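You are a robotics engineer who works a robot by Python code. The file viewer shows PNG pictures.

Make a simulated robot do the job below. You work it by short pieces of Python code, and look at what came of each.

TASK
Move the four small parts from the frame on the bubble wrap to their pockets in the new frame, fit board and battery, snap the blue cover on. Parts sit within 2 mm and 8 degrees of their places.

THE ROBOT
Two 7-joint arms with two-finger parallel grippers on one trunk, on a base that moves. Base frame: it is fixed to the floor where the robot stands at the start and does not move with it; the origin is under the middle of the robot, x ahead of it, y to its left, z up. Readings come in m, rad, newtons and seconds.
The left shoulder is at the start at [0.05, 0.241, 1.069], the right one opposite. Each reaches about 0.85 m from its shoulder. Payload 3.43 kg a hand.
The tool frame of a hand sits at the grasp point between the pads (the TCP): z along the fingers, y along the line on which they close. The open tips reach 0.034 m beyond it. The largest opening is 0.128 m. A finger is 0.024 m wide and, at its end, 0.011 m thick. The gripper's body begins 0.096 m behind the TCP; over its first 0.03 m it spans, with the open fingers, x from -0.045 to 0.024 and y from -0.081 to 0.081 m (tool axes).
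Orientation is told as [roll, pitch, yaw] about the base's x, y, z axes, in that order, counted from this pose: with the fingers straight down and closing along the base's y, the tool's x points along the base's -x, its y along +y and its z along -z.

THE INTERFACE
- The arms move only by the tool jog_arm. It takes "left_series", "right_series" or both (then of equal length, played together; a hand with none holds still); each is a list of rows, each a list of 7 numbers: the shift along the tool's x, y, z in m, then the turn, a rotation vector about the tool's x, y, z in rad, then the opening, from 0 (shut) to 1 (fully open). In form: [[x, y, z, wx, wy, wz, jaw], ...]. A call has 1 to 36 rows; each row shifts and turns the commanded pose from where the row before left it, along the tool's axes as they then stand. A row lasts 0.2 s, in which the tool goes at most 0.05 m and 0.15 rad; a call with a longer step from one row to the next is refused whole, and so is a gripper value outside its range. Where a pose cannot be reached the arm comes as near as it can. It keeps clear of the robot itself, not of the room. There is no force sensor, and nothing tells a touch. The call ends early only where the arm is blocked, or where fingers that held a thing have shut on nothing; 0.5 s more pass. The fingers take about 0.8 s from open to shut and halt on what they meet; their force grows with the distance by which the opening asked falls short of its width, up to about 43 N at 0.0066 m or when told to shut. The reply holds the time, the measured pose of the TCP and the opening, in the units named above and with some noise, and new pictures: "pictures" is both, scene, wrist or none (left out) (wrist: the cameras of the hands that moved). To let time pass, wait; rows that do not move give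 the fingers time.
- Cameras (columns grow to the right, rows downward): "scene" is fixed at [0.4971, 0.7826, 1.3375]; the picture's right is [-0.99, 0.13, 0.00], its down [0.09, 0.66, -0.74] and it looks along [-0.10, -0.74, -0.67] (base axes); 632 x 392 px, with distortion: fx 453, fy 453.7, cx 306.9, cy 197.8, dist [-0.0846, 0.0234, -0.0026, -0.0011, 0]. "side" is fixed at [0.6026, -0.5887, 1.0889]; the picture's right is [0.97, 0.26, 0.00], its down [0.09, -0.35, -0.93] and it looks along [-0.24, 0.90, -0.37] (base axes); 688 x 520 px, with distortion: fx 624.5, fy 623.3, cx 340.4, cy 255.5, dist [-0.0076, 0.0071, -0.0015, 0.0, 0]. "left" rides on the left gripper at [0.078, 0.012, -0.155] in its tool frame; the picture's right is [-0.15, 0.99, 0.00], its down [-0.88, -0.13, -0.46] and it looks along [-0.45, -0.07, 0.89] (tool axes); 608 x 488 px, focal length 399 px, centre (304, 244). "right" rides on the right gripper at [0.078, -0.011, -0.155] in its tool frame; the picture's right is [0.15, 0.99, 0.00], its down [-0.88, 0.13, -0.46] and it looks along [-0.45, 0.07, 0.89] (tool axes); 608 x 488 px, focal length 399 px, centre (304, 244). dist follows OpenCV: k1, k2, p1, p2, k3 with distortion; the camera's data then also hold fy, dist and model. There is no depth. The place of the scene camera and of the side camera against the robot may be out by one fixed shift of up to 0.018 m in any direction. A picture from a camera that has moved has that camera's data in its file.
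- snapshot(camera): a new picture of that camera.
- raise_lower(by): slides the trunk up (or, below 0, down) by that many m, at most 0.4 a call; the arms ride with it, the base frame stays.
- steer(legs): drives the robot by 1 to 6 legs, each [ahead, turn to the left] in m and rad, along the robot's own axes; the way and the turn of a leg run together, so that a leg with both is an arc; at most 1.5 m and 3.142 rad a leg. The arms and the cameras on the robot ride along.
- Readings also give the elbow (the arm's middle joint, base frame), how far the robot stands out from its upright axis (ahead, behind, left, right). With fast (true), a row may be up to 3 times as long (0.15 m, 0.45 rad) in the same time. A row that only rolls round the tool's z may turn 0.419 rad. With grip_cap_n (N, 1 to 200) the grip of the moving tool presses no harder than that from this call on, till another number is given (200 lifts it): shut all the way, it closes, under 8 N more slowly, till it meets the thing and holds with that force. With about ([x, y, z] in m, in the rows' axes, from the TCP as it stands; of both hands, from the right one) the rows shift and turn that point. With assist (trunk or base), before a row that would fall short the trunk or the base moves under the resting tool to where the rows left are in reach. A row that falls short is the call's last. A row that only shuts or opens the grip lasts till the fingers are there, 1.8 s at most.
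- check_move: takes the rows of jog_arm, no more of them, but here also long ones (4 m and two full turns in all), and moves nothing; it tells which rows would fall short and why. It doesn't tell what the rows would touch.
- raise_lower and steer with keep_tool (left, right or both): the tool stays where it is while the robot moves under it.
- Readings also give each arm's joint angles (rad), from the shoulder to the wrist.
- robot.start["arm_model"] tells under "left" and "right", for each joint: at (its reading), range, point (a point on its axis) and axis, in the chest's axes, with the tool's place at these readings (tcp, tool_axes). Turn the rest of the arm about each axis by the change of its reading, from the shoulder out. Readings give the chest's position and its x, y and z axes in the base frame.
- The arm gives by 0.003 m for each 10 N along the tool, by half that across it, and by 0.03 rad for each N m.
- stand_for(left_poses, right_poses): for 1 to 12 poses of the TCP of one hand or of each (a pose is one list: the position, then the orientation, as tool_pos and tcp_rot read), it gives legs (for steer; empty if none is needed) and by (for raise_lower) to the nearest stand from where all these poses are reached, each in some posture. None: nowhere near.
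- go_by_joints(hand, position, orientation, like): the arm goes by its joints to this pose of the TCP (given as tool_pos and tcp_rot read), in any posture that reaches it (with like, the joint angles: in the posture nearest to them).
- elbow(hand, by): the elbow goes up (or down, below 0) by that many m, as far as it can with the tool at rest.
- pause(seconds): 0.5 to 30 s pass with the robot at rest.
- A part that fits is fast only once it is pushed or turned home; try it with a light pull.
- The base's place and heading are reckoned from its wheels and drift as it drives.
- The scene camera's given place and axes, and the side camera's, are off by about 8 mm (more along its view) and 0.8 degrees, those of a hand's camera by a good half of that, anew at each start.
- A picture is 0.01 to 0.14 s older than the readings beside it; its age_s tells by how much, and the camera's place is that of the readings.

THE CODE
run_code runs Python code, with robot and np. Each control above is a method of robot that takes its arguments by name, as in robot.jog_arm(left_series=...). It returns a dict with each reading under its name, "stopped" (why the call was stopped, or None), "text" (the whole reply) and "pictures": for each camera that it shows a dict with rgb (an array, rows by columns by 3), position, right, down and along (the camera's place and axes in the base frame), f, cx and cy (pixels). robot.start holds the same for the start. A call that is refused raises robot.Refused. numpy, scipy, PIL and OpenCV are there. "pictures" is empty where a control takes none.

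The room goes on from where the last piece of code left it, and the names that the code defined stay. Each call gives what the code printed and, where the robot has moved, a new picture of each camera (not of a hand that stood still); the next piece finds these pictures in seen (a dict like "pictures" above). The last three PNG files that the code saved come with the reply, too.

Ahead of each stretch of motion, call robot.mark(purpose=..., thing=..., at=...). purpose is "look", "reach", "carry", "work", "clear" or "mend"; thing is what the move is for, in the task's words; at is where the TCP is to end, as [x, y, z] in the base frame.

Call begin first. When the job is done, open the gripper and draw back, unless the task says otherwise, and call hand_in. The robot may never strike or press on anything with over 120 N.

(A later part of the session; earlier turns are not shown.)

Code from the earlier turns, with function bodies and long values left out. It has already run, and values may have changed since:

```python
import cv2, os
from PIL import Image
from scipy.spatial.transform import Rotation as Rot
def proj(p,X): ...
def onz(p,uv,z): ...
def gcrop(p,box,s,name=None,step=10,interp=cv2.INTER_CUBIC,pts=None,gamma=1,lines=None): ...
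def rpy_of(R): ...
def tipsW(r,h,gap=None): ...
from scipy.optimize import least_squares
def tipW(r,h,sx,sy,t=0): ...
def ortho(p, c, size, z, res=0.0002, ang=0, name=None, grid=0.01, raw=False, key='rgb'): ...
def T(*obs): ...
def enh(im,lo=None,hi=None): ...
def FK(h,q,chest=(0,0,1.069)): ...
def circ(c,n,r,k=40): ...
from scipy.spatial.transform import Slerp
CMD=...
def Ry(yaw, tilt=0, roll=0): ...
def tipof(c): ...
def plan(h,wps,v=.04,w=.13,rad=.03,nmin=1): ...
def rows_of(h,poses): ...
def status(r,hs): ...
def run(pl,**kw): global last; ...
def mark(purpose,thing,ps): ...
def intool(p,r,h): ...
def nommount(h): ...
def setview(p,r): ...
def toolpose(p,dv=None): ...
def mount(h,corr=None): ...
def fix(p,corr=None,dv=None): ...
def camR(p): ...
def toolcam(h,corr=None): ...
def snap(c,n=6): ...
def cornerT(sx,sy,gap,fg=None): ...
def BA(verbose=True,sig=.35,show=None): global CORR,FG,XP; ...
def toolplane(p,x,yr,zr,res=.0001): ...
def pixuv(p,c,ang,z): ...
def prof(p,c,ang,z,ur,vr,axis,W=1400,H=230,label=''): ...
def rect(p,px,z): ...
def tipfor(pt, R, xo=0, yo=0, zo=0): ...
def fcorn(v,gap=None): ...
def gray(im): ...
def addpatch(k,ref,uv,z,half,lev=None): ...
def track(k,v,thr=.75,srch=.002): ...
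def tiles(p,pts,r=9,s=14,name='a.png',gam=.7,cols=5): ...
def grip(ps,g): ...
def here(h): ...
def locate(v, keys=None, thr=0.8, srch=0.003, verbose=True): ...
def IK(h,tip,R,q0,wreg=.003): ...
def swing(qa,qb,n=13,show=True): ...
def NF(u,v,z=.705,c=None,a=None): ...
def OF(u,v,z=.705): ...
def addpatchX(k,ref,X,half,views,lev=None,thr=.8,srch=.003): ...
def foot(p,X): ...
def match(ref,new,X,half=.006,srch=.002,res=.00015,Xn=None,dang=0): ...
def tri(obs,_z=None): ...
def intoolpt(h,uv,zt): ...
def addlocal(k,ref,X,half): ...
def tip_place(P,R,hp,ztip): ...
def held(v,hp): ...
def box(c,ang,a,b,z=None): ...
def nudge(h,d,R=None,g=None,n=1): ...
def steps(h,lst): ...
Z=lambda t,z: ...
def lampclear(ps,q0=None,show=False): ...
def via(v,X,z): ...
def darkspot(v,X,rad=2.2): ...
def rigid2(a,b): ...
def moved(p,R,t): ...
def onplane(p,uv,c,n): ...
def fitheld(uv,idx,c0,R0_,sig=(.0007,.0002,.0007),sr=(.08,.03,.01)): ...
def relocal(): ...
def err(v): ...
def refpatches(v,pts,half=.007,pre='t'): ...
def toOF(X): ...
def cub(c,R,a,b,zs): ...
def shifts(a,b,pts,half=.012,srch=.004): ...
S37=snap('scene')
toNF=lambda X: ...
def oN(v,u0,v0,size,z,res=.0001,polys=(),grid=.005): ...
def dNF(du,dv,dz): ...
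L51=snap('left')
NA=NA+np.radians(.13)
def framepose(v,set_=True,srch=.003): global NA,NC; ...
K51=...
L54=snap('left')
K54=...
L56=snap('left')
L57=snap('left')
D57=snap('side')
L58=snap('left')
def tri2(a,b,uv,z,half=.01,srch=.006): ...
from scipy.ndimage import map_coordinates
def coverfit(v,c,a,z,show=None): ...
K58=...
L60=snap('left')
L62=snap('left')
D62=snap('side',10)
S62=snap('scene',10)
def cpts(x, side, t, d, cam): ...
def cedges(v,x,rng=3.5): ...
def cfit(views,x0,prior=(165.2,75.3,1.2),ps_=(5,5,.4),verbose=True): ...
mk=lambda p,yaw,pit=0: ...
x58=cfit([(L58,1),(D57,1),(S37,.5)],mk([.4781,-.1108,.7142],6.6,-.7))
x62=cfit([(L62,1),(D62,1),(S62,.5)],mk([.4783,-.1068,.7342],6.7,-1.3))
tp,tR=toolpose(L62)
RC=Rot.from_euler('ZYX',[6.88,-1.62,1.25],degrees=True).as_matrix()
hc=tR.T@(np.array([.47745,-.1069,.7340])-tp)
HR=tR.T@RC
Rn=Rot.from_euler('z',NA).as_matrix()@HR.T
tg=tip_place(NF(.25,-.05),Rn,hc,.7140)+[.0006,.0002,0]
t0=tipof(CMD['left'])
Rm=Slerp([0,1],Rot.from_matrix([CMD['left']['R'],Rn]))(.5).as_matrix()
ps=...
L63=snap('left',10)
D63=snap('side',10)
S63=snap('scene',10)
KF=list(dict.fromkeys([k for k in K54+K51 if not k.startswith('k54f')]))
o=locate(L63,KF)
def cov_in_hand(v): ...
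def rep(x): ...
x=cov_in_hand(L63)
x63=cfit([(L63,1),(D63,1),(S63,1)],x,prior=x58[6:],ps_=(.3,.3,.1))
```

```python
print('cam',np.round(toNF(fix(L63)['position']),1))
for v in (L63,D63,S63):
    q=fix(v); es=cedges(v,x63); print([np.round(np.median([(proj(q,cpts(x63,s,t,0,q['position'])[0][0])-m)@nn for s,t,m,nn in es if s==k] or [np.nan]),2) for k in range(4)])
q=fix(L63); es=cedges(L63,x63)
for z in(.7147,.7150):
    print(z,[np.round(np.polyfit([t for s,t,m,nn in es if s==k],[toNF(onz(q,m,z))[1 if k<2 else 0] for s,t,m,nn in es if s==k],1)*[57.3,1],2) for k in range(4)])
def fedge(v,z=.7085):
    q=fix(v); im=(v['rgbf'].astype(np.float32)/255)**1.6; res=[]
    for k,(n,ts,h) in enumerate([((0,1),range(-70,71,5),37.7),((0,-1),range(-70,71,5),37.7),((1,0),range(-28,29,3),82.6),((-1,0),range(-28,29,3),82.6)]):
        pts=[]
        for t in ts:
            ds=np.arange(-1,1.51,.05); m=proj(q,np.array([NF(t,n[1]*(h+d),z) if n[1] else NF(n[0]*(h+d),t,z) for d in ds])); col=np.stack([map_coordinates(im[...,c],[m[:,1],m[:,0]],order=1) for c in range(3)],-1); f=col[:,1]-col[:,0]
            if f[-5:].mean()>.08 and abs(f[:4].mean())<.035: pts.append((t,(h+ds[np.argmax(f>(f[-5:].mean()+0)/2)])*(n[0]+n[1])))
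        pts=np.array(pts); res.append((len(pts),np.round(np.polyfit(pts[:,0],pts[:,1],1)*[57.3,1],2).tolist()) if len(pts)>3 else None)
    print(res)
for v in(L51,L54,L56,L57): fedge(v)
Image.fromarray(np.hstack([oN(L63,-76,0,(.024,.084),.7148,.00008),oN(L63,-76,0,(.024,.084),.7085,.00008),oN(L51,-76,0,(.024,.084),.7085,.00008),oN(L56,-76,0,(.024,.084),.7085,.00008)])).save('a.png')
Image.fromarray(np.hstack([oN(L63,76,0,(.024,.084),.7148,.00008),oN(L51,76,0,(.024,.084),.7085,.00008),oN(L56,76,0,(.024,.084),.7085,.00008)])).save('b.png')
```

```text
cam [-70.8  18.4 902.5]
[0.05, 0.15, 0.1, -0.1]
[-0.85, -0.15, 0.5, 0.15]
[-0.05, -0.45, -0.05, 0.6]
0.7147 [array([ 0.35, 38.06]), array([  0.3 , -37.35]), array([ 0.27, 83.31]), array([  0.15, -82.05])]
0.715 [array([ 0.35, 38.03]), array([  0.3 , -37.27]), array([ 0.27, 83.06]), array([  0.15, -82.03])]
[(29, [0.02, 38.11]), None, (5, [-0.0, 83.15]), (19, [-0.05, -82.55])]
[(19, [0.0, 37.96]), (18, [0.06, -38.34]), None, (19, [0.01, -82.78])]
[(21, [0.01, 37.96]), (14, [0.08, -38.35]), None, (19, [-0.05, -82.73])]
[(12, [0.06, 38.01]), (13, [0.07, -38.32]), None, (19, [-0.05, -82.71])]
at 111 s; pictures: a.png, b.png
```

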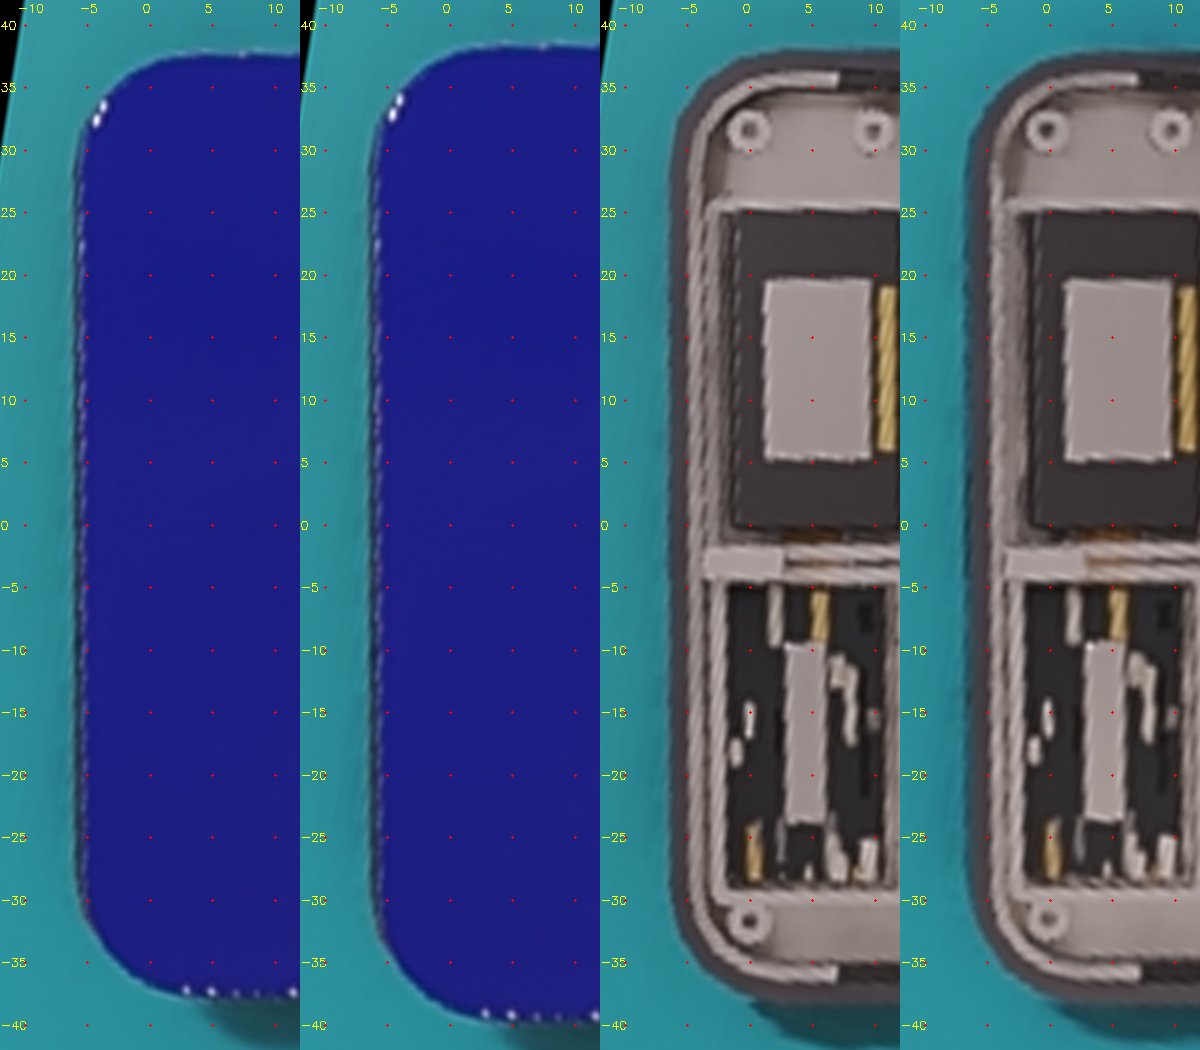

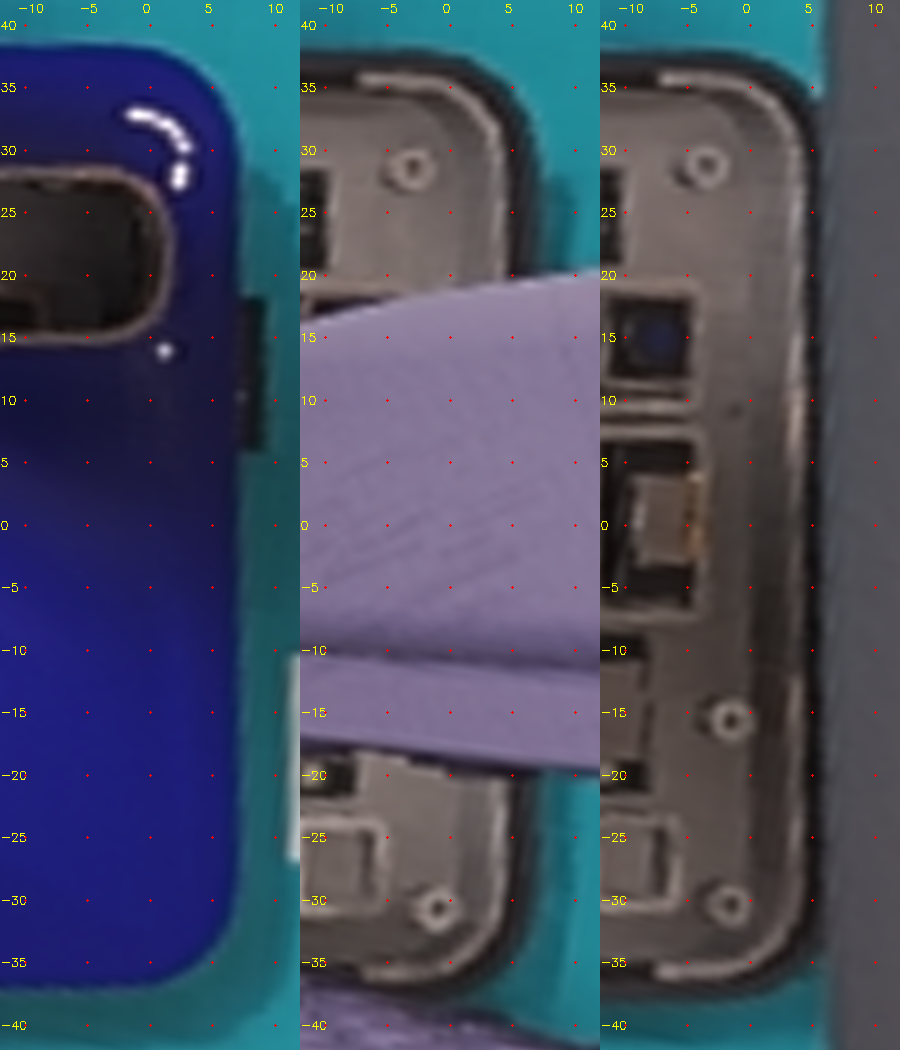

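```python
K63=['gl4','gl5','gl0','gl6','k54_3','k54_4']+refpatches(L63,[onz(fix(L63),np.array(u,float),z) for u,z in [((493,37),.7035),((458,28),.7035),((405,183),.7075),((419,120),.709),((290,358),.7017),((540,95),.7017)]],pre='k63_')
Rn2=Rot.from_euler('z',-.28,degrees=True).as_matrix()@CMD['left']['R']
ps=nudge('left',dNF(-.75,-.4,-1.1),R=Rn2,n=2)
mark('carry','blue cover',ps); run({'left':ps})
L64=snap('left',10); o=locate(L64,K63); x=cov_in_hand(L64); print(np.round(toNF(fcorn(L64)),1))
Image.fromarray(np.hstack([oN(L64,-76,0,(.024,.084),x[2],.00008),oN(L51,-76,0,(.024,.084),.709,.00008),oN(L64,76,0,(.024,.084),x[2],.00008),oN(L51,76,0,(.024,.084),.709,.00008)])).save('a.png')
```

```text
left t 111.0 tip cmd [0.4713 0.135  0.7129] read-cmd mm [-0.7 -1.7  1.3] rot err deg [-0.07  0.11 -0.03] gap 0.0725 stopped None
n 10 rms px 0.79 dv [ 0.35  0.2  -1.3  -0.88 -0.23  0.08] tip [0.47048 0.13308 0.71258] tip-cmd [-0.82 -1.92 -0.32] rot-cmd [-0.12  0.02 -0.02]
cover u,v,z [  1.2   -0.74 714.67] yaw,pitch,roll [-0.3  -0.12 -0.03]
[[ 14.1 -38.  713.1]
 [ 14.9  35.8 711.6]
 [ -9.4 -37.8 713.6]
 [ -8.6  36.1 712.2]]
at 111 s; pictures: scene, side, a.png
```

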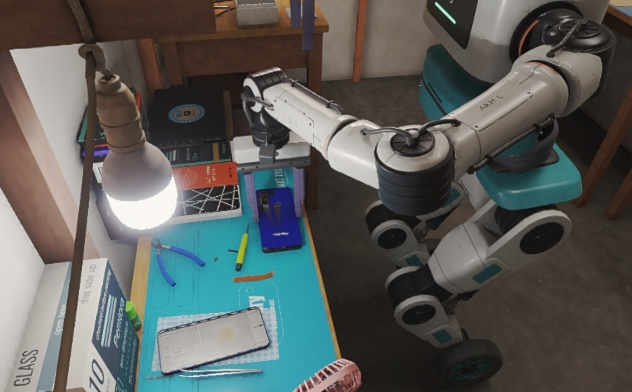

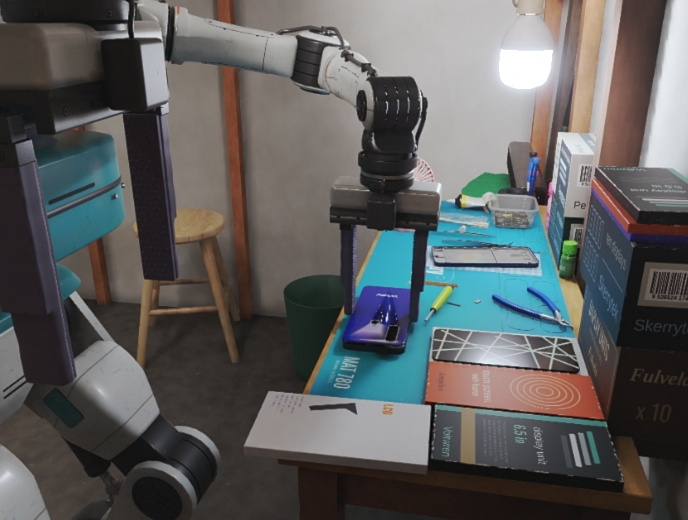

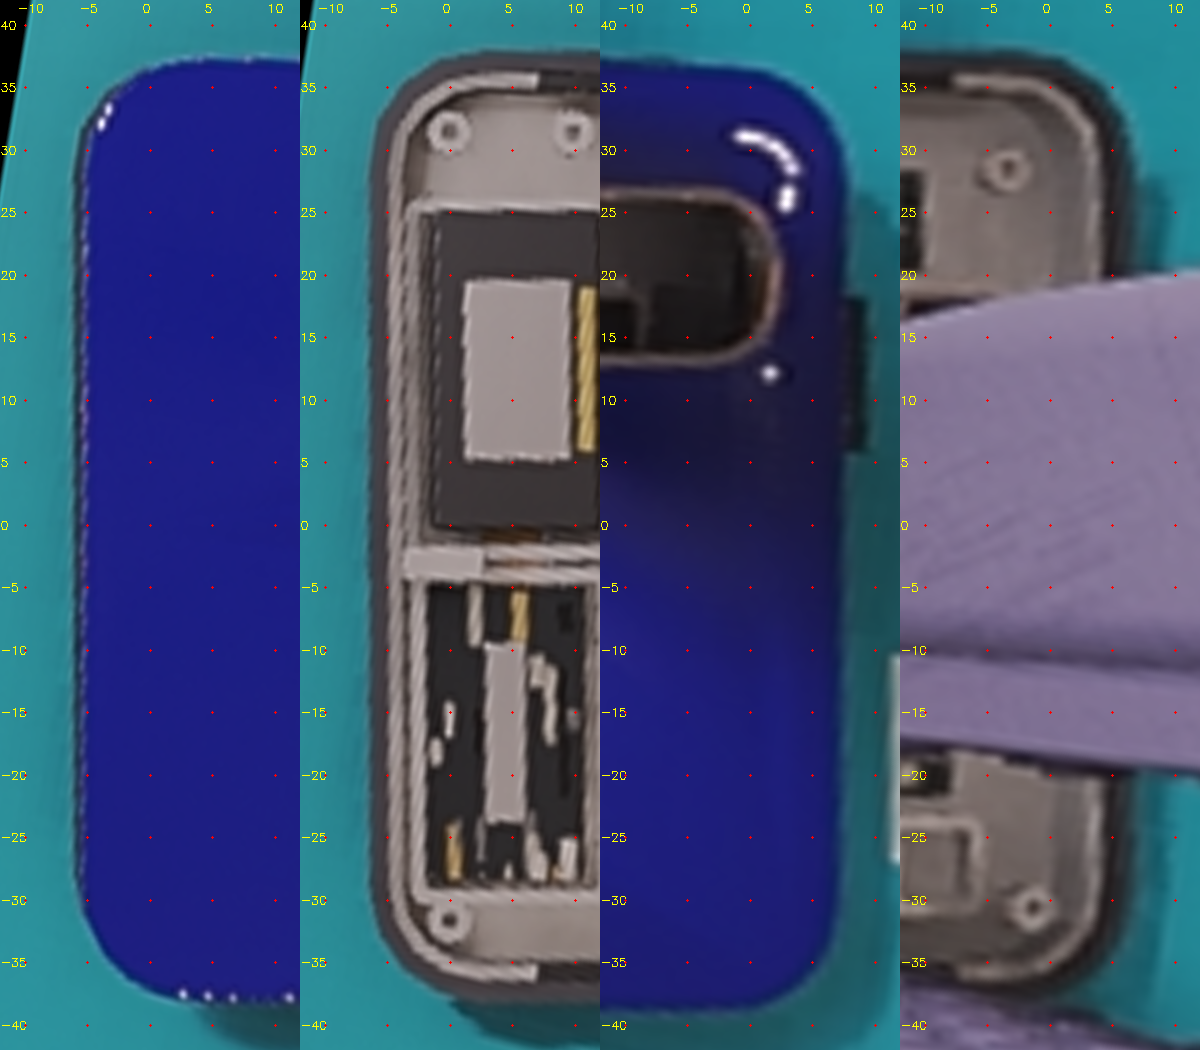

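```python
for k,X,m in o: print(k,np.round(proj(fix(L64),X)-m,2),end='; ')
K63=[k for k,X,m in o if np.linalg.norm(proj(fix(L64),X)-m)<.5]
o=locate(L64,K63); x=cov_in_hand(L64)
def inhand_shift(a,b):
    out=[]
    for x0,y0,x1,y1 in[(235,85,325,130),(283,250,315,282),(330,258,365,280)]:
        A=gray(a['rgbf'])[y0:y1,x0:x1].astype(np.float32);B=gray(b['rgbf'])[y0:y1,x0:x1].astype(np.float32)
        W=np.eye(2,3,dtype=np.float32); cc,W=cv2.findTransformECC(A,B,W,cv2.MOTION_TRANSLATION); out.append(np.round([W[0,2],W[1,2],cc],2).tolist())
    print('in-hand px shift',out)
inhand_shift(L63,L64); inhand_shift(L62,L64)
```

```text
gl4 [ 0.02 -0.02]; gl5 [0.04 0.01]; gl0 [0.08 0.  ]; gl6 [-0.03  0.  ]; k54_3 [-0.01  0.01]; k54_4 [-0.08  0.16]; k63_0 [-0.04  0.08]; k63_1 [-0.07 -0.12]; k63_2 [ 0.73 -3.42]; k63_3 [-0.18  0.2 ]; n 9 rms px 0.07 dv [ 0.31  0.11 -1.08  0.34  0.54  0.65] tip [0.47041 0.13303 0.71281] tip-cmd [-0.89 -1.97 -0.09] rot-cmd [-0.05  0.07  0.02]
cover u,v,z [  1.25  -0.81 714.9 ] yaw,pitch,roll [-0.26 -0.04 -0.07]
in-hand px shift [[0.02, -0.0, 1.0], [0.01, 0.01, 1.0], [-0.08, -0.28, 0.93]]
Traceback (most recent call last):
  File "code113", line 10, in <module>
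    inhand_shift(L63,L64); inhand_shift(L62,L64)
                           ~~~~~~~~~~~~^^^^^^^^^
  File "code113", line 8, in inhand_shift
    W=np.eye(2,3,dtype=np.float32); cc,W=cv2.findTransformECC(A,B,W,cv2.MOTION_TRANSLATION); out.append(np.round([W[0,2],W[1,2],cc],2).tolist())
                                         ~~~~~~~~~~~~~~~~~~~~^^^^^^^^^^^^^^^^^^^^^^^^^^^^^^
cv2.error: OpenCV(4.12.0) /io/opencv/modules/video/src/ecc.cpp:589: error: (-7:Iterations do not converge) The algorithm stopped before its convergence. The correlation is going to be minimized. Images may be uncorrelated or non-overlapped in function 'findTransformECC'
at 111 s; pictures: none, as the robot has not moved
```

```python
Rn2=Rot.from_euler('z',.12,degrees=True).as_matrix()@CMD['left']['R']
ps=nudge('left',dNF(-.85,.5,-1.3),R=Rn2,n=2)
mark('carry','blue cover',ps); run({'left':ps})
L65=snap('left',10); o=locate(L65,K63); x=cov_in_hand(L65); print(np.round(toNF(fcorn(L65)),1)); inhand_shift(L63,L65)
Image.fromarray(np.hstack([oN(L65,-76,0,(.024,.084),x[2],.00008),oN(L51,-76,0,(.024,.084),.709,.00008),oN(L65,76,0,(.024,.084),x[2],.00008),oN(L51,76,0,(.024,.084),.709,.00008)])).save('a.png')
```

```text
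left t 111.6 tip cmd [0.4718 0.1359 0.7116] read-cmd mm [-1.2 -1.   0.5] rot err deg [-0.07  0.11 -0.04] gap 0.0725 stopped None
n 9 rms px 0.06 dv [ 0.34 -0.01 -0.52  0.3   0.19 -0.39] tip [0.47046 0.13411 0.71141] tip-cmd [-1.29 -1.77 -0.19] rot-cmd [-0.03  0.1  -0.08]
cover u,v,z [  0.18  -0.71 713.5 ] yaw,pitch,roll [-0.24 -0.03 -0.1 ]
[[ 13.2 -38.  711.9]
 [ 13.8  35.9 710.4]
 [-10.4 -37.7 712.5]
 [ -9.7  36.1 711. ]]
in-hand px shift [[0.01, 0.0, 1.0], [0.05, -0.06, 0.98], [0.02, 0.1, 0.89]]
at 112 s; pictures: scene, side, a.png
```

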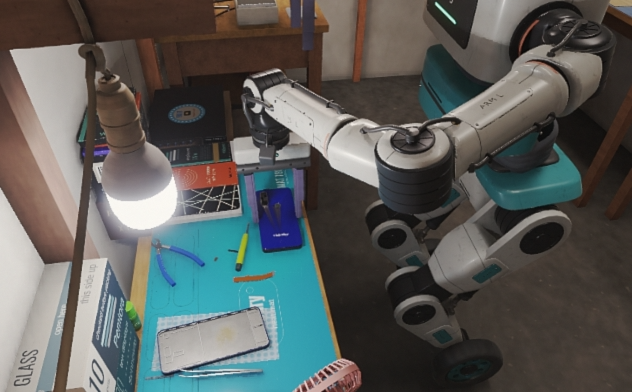

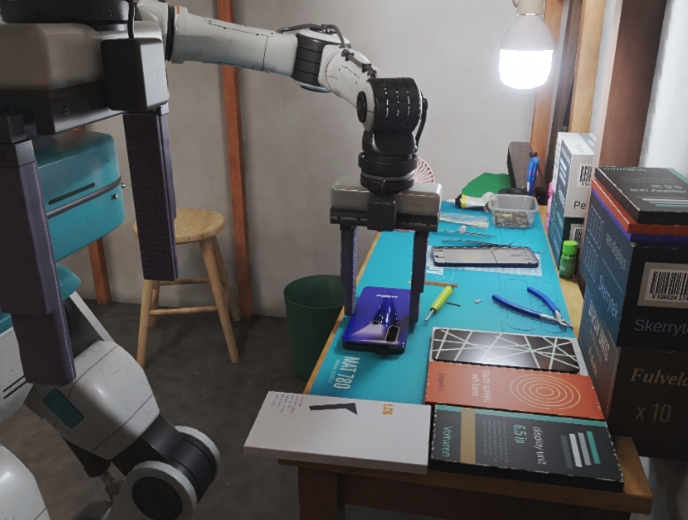

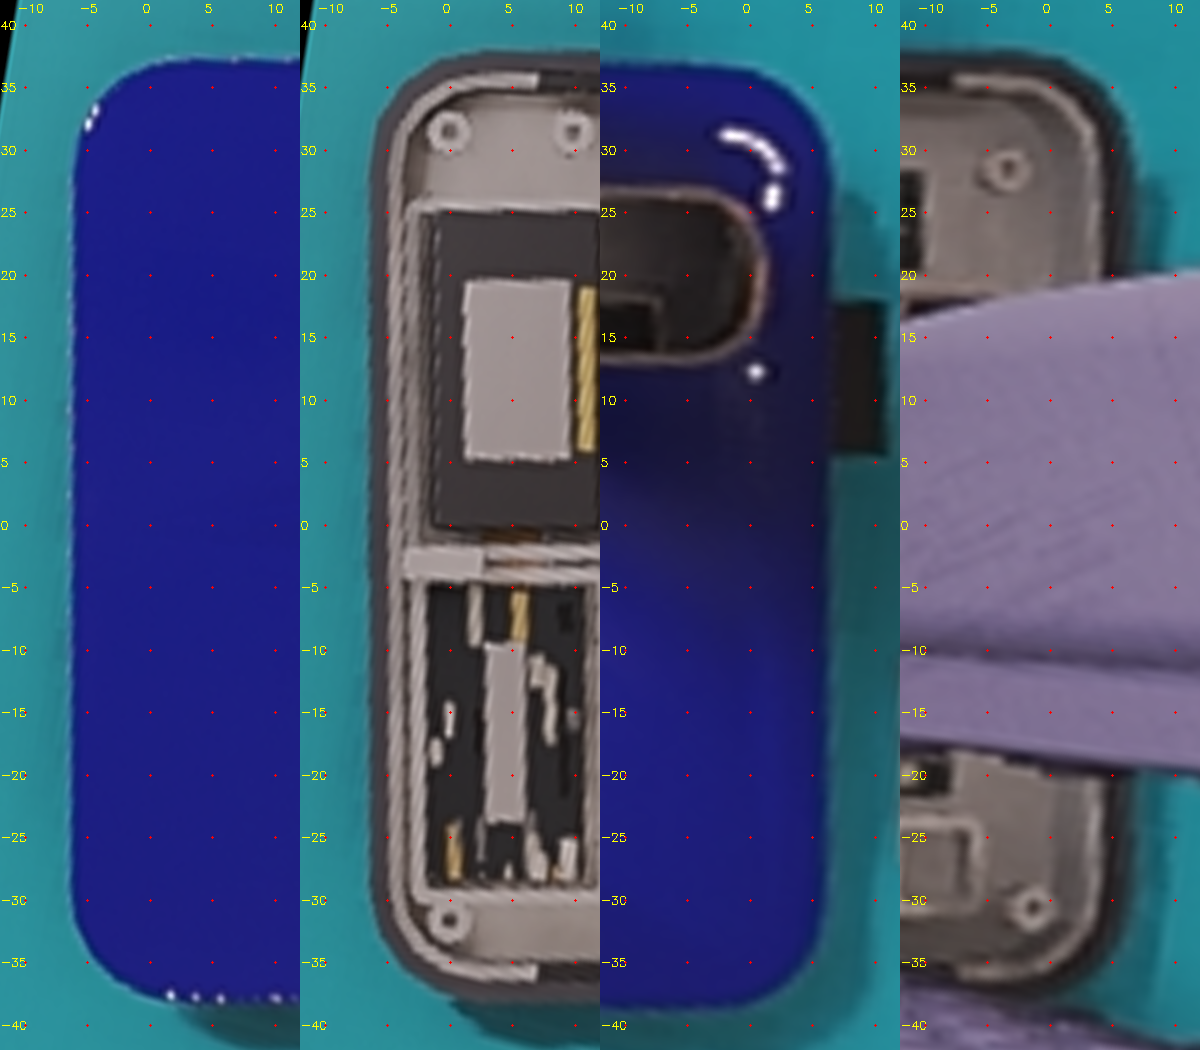

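```python
Rn2=Rot.from_euler('z',.17,degrees=True).as_matrix()@CMD['left']['R']
ps=nudge('left',dNF(0,.55,0),R=Rn2,n=1)
mark('carry','blue cover',ps); run({'left':ps})
L66=snap('left',10); o=locate(L66,K63); x=cov_in_hand(L66); print(np.round(toNF(fcorn(L66)),1)); inhand_shift(L63,L66)
Image.fromarray(np.hstack([oN(L66,-76,0,(.024,.084),x[2],.00008),oN(L51,-76,0,(.024,.084),.709,.00008),oN(L66,76,0,(.024,.084),x[2],.00008),oN(L51,76,0,(.024,.084),.709,.00008)])).save('a.png')
```

```text
left t 112.1 tip cmd [0.4723 0.1359 0.7116] read-cmd mm [-2.2 -3.2  0.4] rot err deg [-0.07  0.05  0.31] gap 0.0725 stopped None
n 9 rms px 0.06 dv [ 0.79  0.67  0.04 -0.11 -0.01  0.42] tip [0.47116 0.13397 0.71113] tip-cmd [-1.14 -1.93 -0.47] rot-cmd [-0.08  0.02  0.24]
cover u,v,z [  0.34  -0.03 713.22] yaw,pitch,roll [ 0.25 -0.07 -0.02]
[[ 13.6 -37.2 711.6]
 [ 13.7  36.7 710.2]
 [ -9.9 -37.1 712.2]
 [ -9.9  36.7 710.7]]
in-hand px shift [[-0.01, -0.0, 1.0], [0.04, -0.07, 0.98], [0.1, 0.54, 0.93]]
at 112 s; pictures: scene, side, a.png
```

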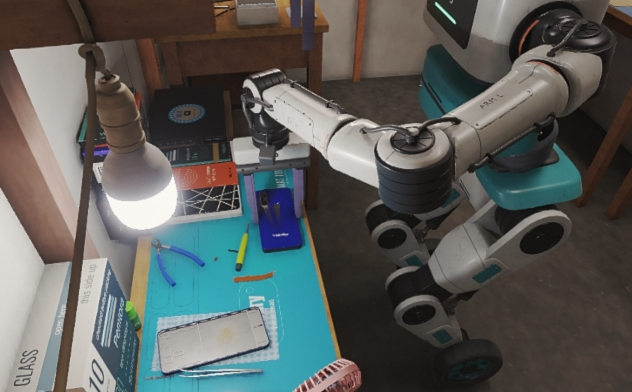

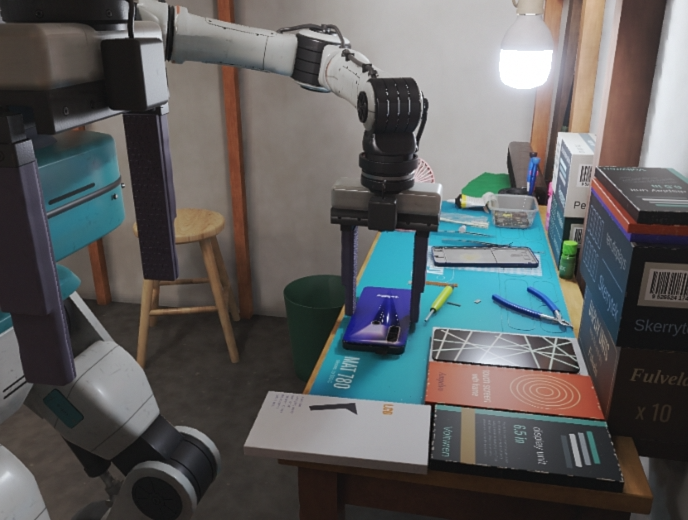

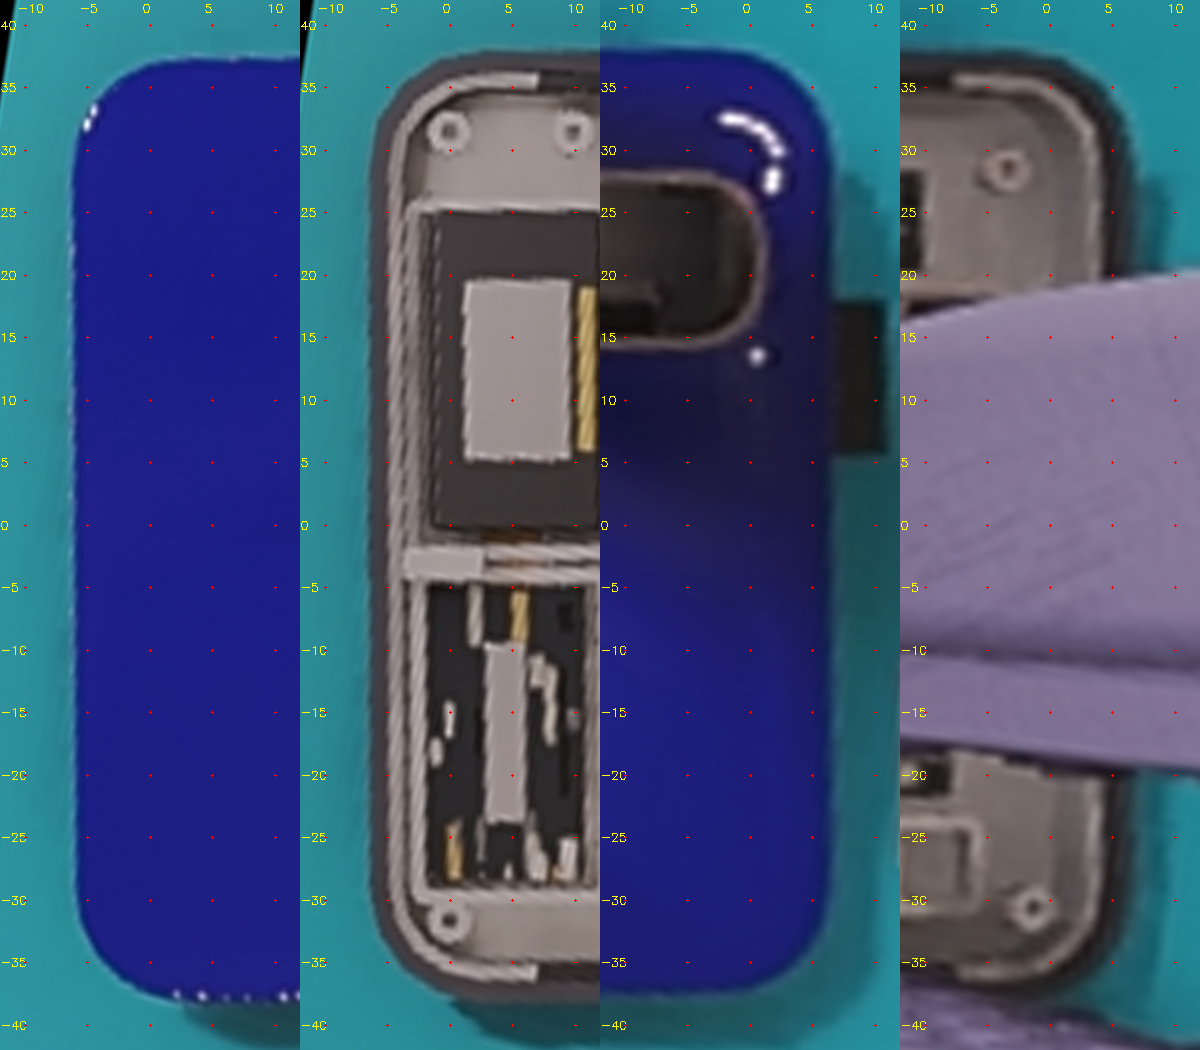

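```python
D66=snap('side',12); S66=snap('scene',12)
ps=grip(here('left'),.079)[1:]
mark('carry','blue cover',ps); run({'left':ps})
L67=snap('left',10); D67=snap('side',12); S67=snap('scene',12); o=locate(L67,K63)
x66=cfit([(L66,1),(D66,1),(S66,1)],x,prior=x58[6:],ps_=(.3,.3,.1)); rep(x66)
x0=x66.copy(); x0[2]-=.002
x67=cfit([(L67,1),(D67,1),(S67,1)],x0,prior=x66[6:],ps_=(.01,.01,.01)); rep(x67)
Image.fromarray(np.hstack([oN(L67,-76,0,(.024,.084),x67[2],.00008),oN(L51,-76,0,(.024,.084),.709,.00008),oN(L67,76,0,(.024,.084),x67[2],.00008),oN(L51,76,0,(.024,.084),.709,.00008)])).save('a.png')
Image.fromarray(np.vstack([gcrop(v,(335,325,415,362),14,gamma=.55) for v in(D66,D67)])).save('b.png')
Image.fromarray(np.vstack([gcrop(v,(250,232,310,260),18,gamma=.55) for v in(S66,S67)])).save('c.png')
```

```text
left t 112.6 tip cmd [0.4723 0.1359 0.7116] read-cmd mm [-2.1 -3.1  0.4] rot err deg [-0.07  0.05  0.31] gap 0.0794 stopped None
n 8 rms px 0.05 dv [ 0.78  0.66 -0.03 -0.07 -0.09  1.25] tip [0.47123 0.134   0.71107] tip-cmd [-1.07 -1.9  -0.53] rot-cmd [-0.07  0.01  0.31]
[[23, 23, 18, 18], [7, 23, 4, 18], [17, 22, 13, 18]] rms 0.52 pos [0.4713 0.1359 0.7138] zyx [-86.86  -0.19   0.21] size [163.99  75.33   0.97]
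cover u,v,z [ -0.03  -0.02 713.83] yaw,pitch,roll [ 0.31 -0.19  0.21]
[[22, 23, 18, 18], [17, 23, 5, 18], [14, 23, 13, 18]] rms 0.63 pos [0.471  0.1356 0.7126] zyx [-86.82  -0.1   -0.09] size [163.99  75.33   0.97]
cover u,v,z [  0.25  -0.35 712.61] yaw,pitch,roll [ 0.35 -0.1  -0.09]
at 113 s; pictures: scene, left, side, a.png, b.png, c.png
```

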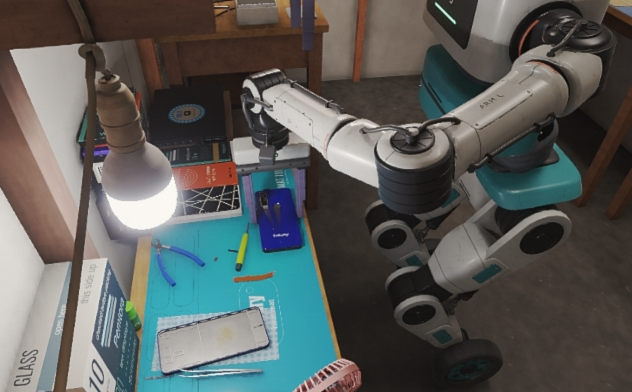

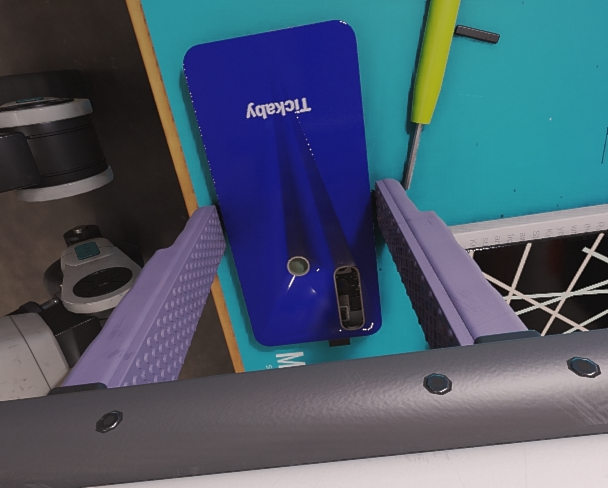

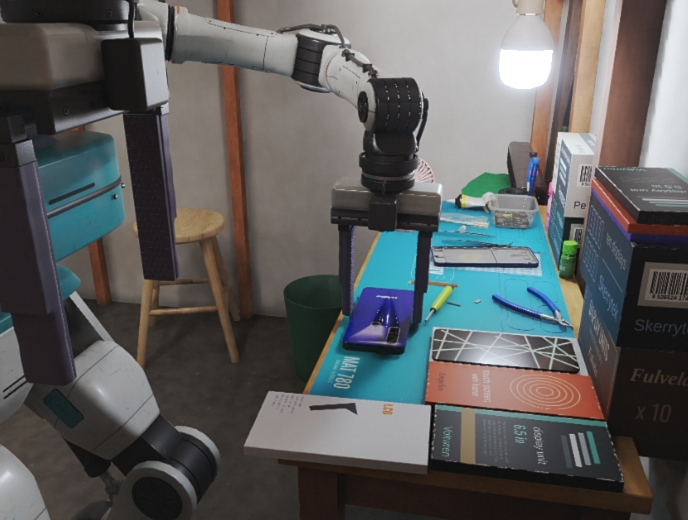

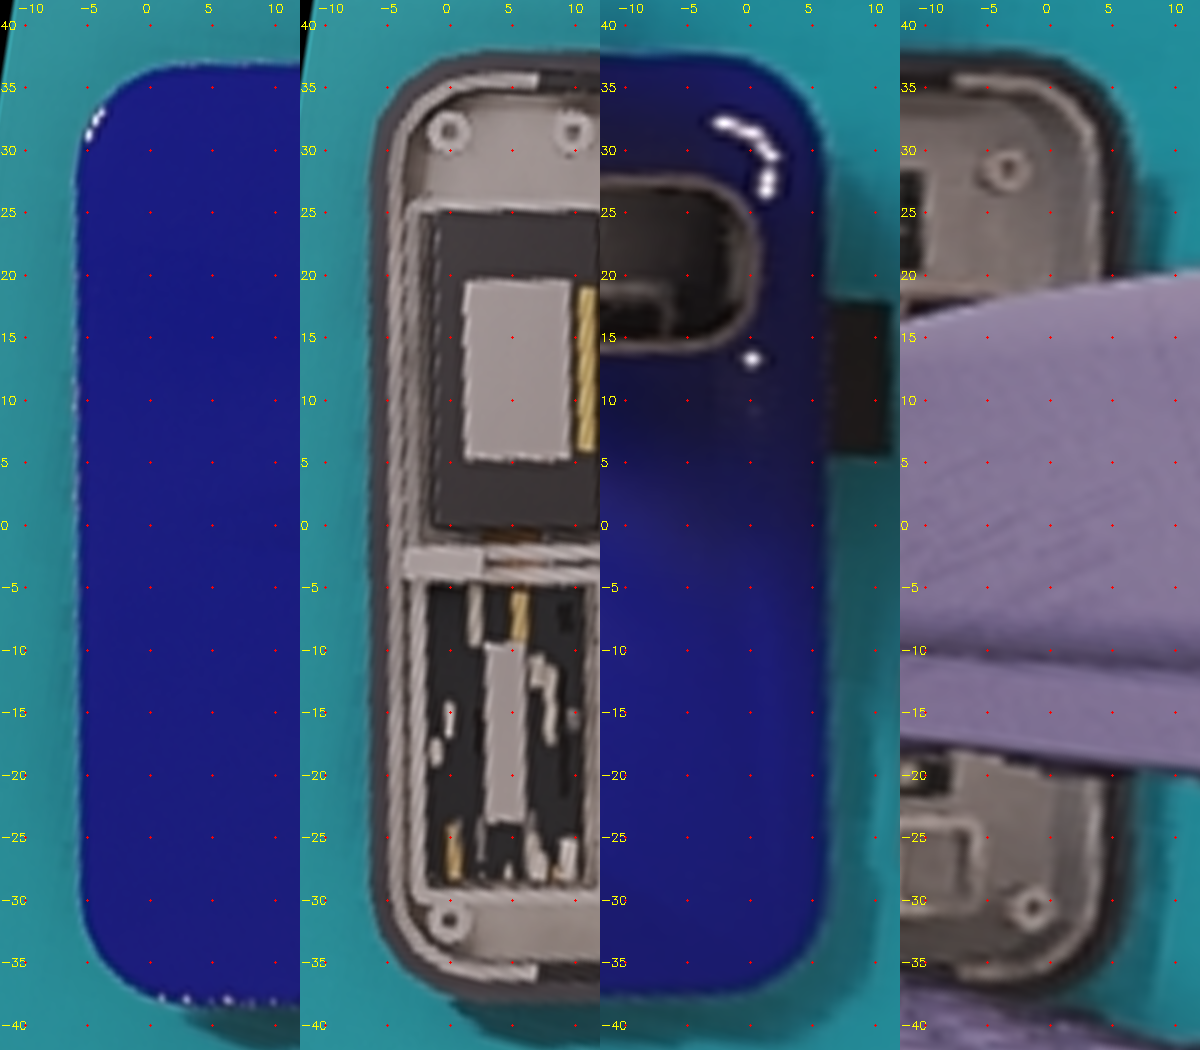

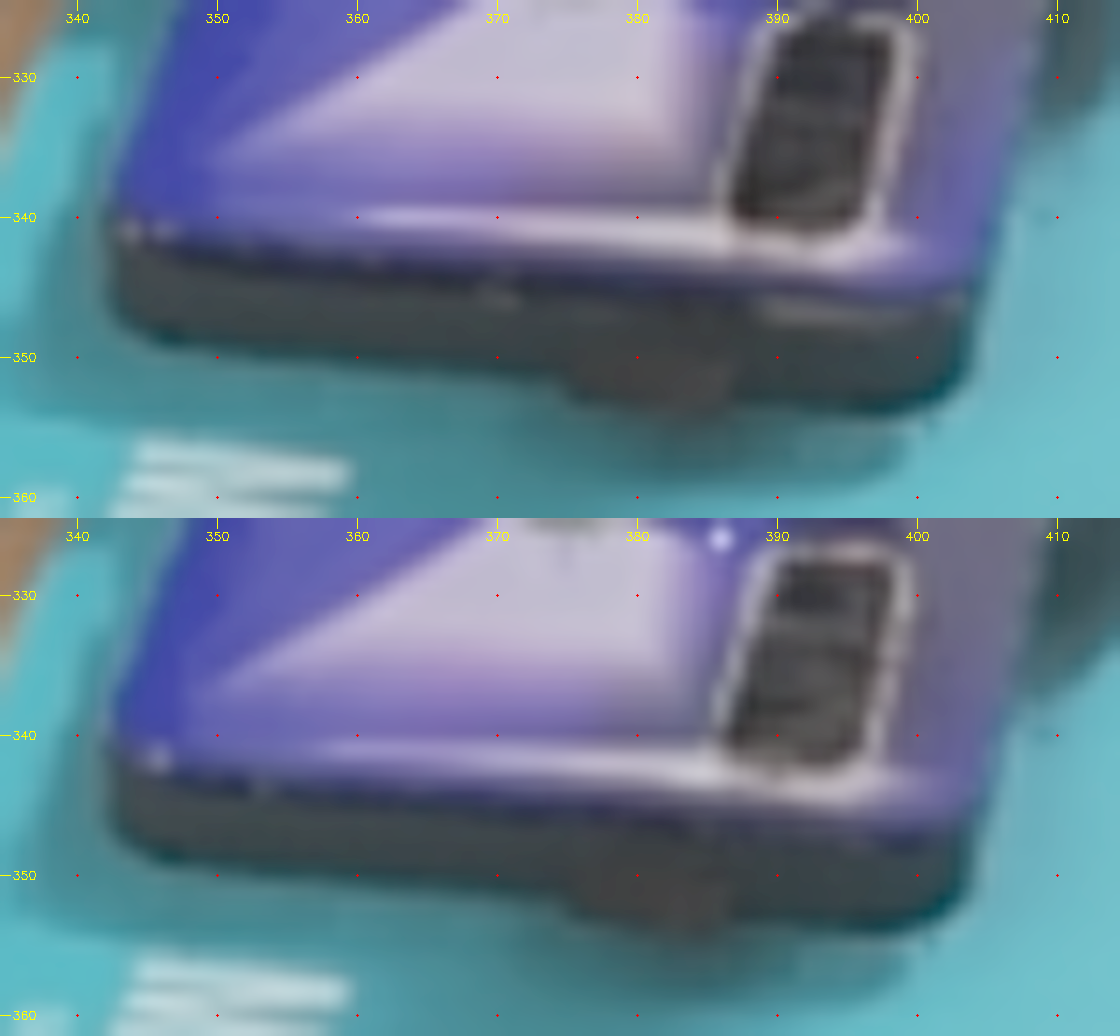

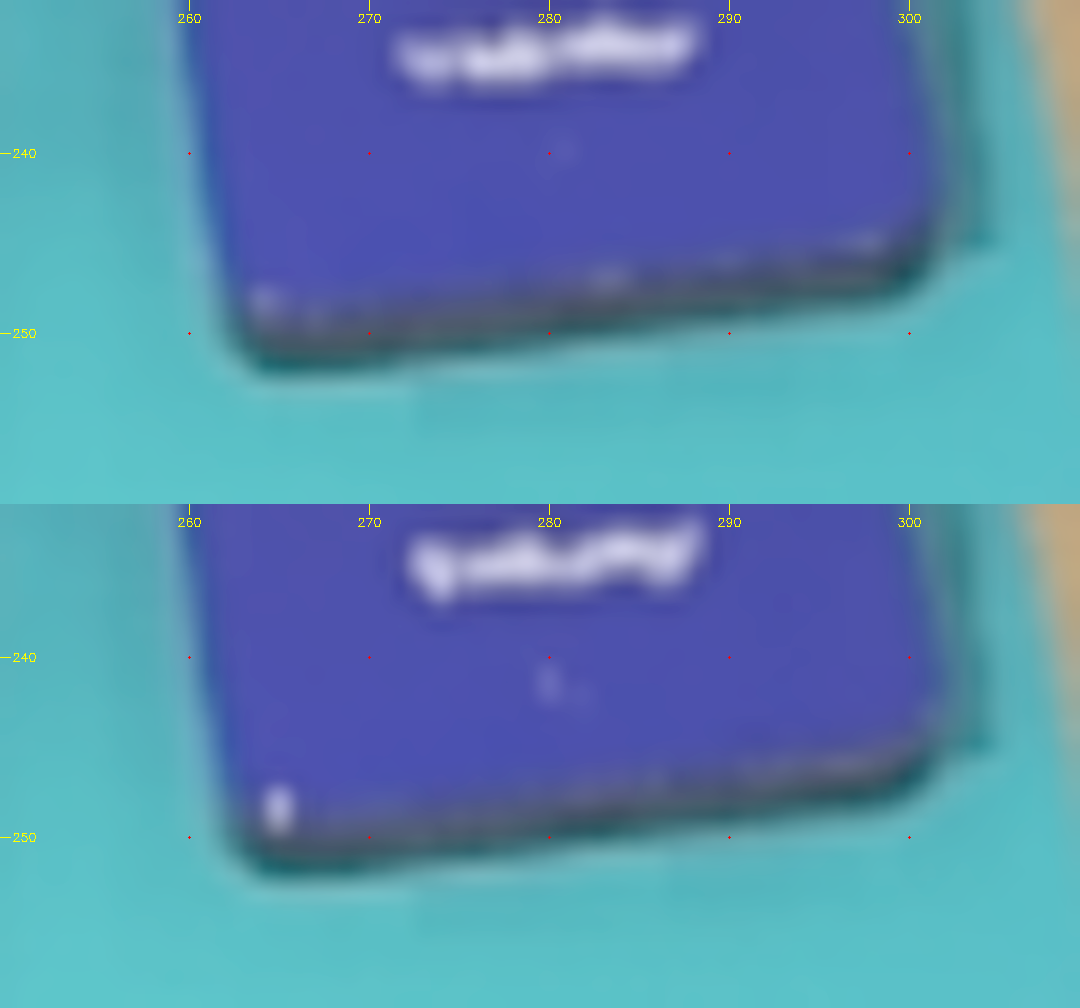

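```python
t0=tipof(CMD['left']); Rn=Ry(np.degrees(NA),0); P=NF(0,0,0)+[.001,.0013,0]
ps=steps('left',[(Z(t0,.7160),None,.079),(Z(P,.7185),Rn,.079),(Z(P,.7185),Rn,.036)])
mark('work','blue cover',ps); r=run({'left':ps},grip_cap_n=200)
L68=snap('left',8); o=locate(L68,K63); e68=err(L68)
if abs(r['left_finger_gap']-.036)<.002:
    ps=steps('left',[(Z(P,z),) for z in(.7150,.7130,.7110,.7090,.7070)])
    mark('work','blue cover',ps); run({'left':ps})
L69=snap('left',10); D69=snap('side',12); S69=snap('scene',12); o=locate(L69,K63)
x69=cfit([(L69,1),(D69,1),(S69,1)],x67,prior=x66[6:],ps_=(.01,.01,.01)); rep(x69)
Image.fromarray(np.vstack([gcrop(v,(335,325,415,362),14,gamma=.55) for v in(D67,D69)])).save('b.png')
Image.fromarray(np.vstack([gcrop(v,(250,232,310,260),18,gamma=.55) for v in(S67,S69)])).save('c.png')
```

```text
left t 114.5 tip cmd [0.4723 0.1372 0.7185] read-cmd mm [-0.7 -1.5  0.5] rot err deg [-0.17 -0.01 -0.03] gap 0.0357 stopped None
n 9 rms px 0.1 dv [-0.    0.02 -0.23 -1.23 -0.03  1.35] tip [0.47102 0.13594 0.71847] tip-cmd [-1.29 -1.23 -0.03] rot-cmd [-0.23 -0.05  0.03]
left t 115.7 tip cmd [0.4723 0.1372 0.707 ] read-cmd mm [-1.2 -1.9  5.1] rot err deg [-0.05 -0.12 -0.03] gap 0.0359 stopped None
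n 9 rms px 0.12 dv [ 0.29  0.09 -0.17 -1.38  0.08  0.68] tip [0.47111 0.13601 0.71176] tip-cmd [-1.2  -1.16  4.76] rot-cmd [-0.17 -0.11  0.04]
[[12, 16, 16, 18], [23, 11, 3, 14], [15, 12, 12, 17]] rms 0.96 pos [0.4712 0.1356 0.7111] zyx [-86.81  -0.39  -1.64] size [163.99  75.33   0.97]
cover u,v,z [  0.25  -0.15 711.05] yaw,pitch,roll [ 0.36 -0.39 -1.64]
at 116 s; pictures: scene, left, side, b.png, c.png
```

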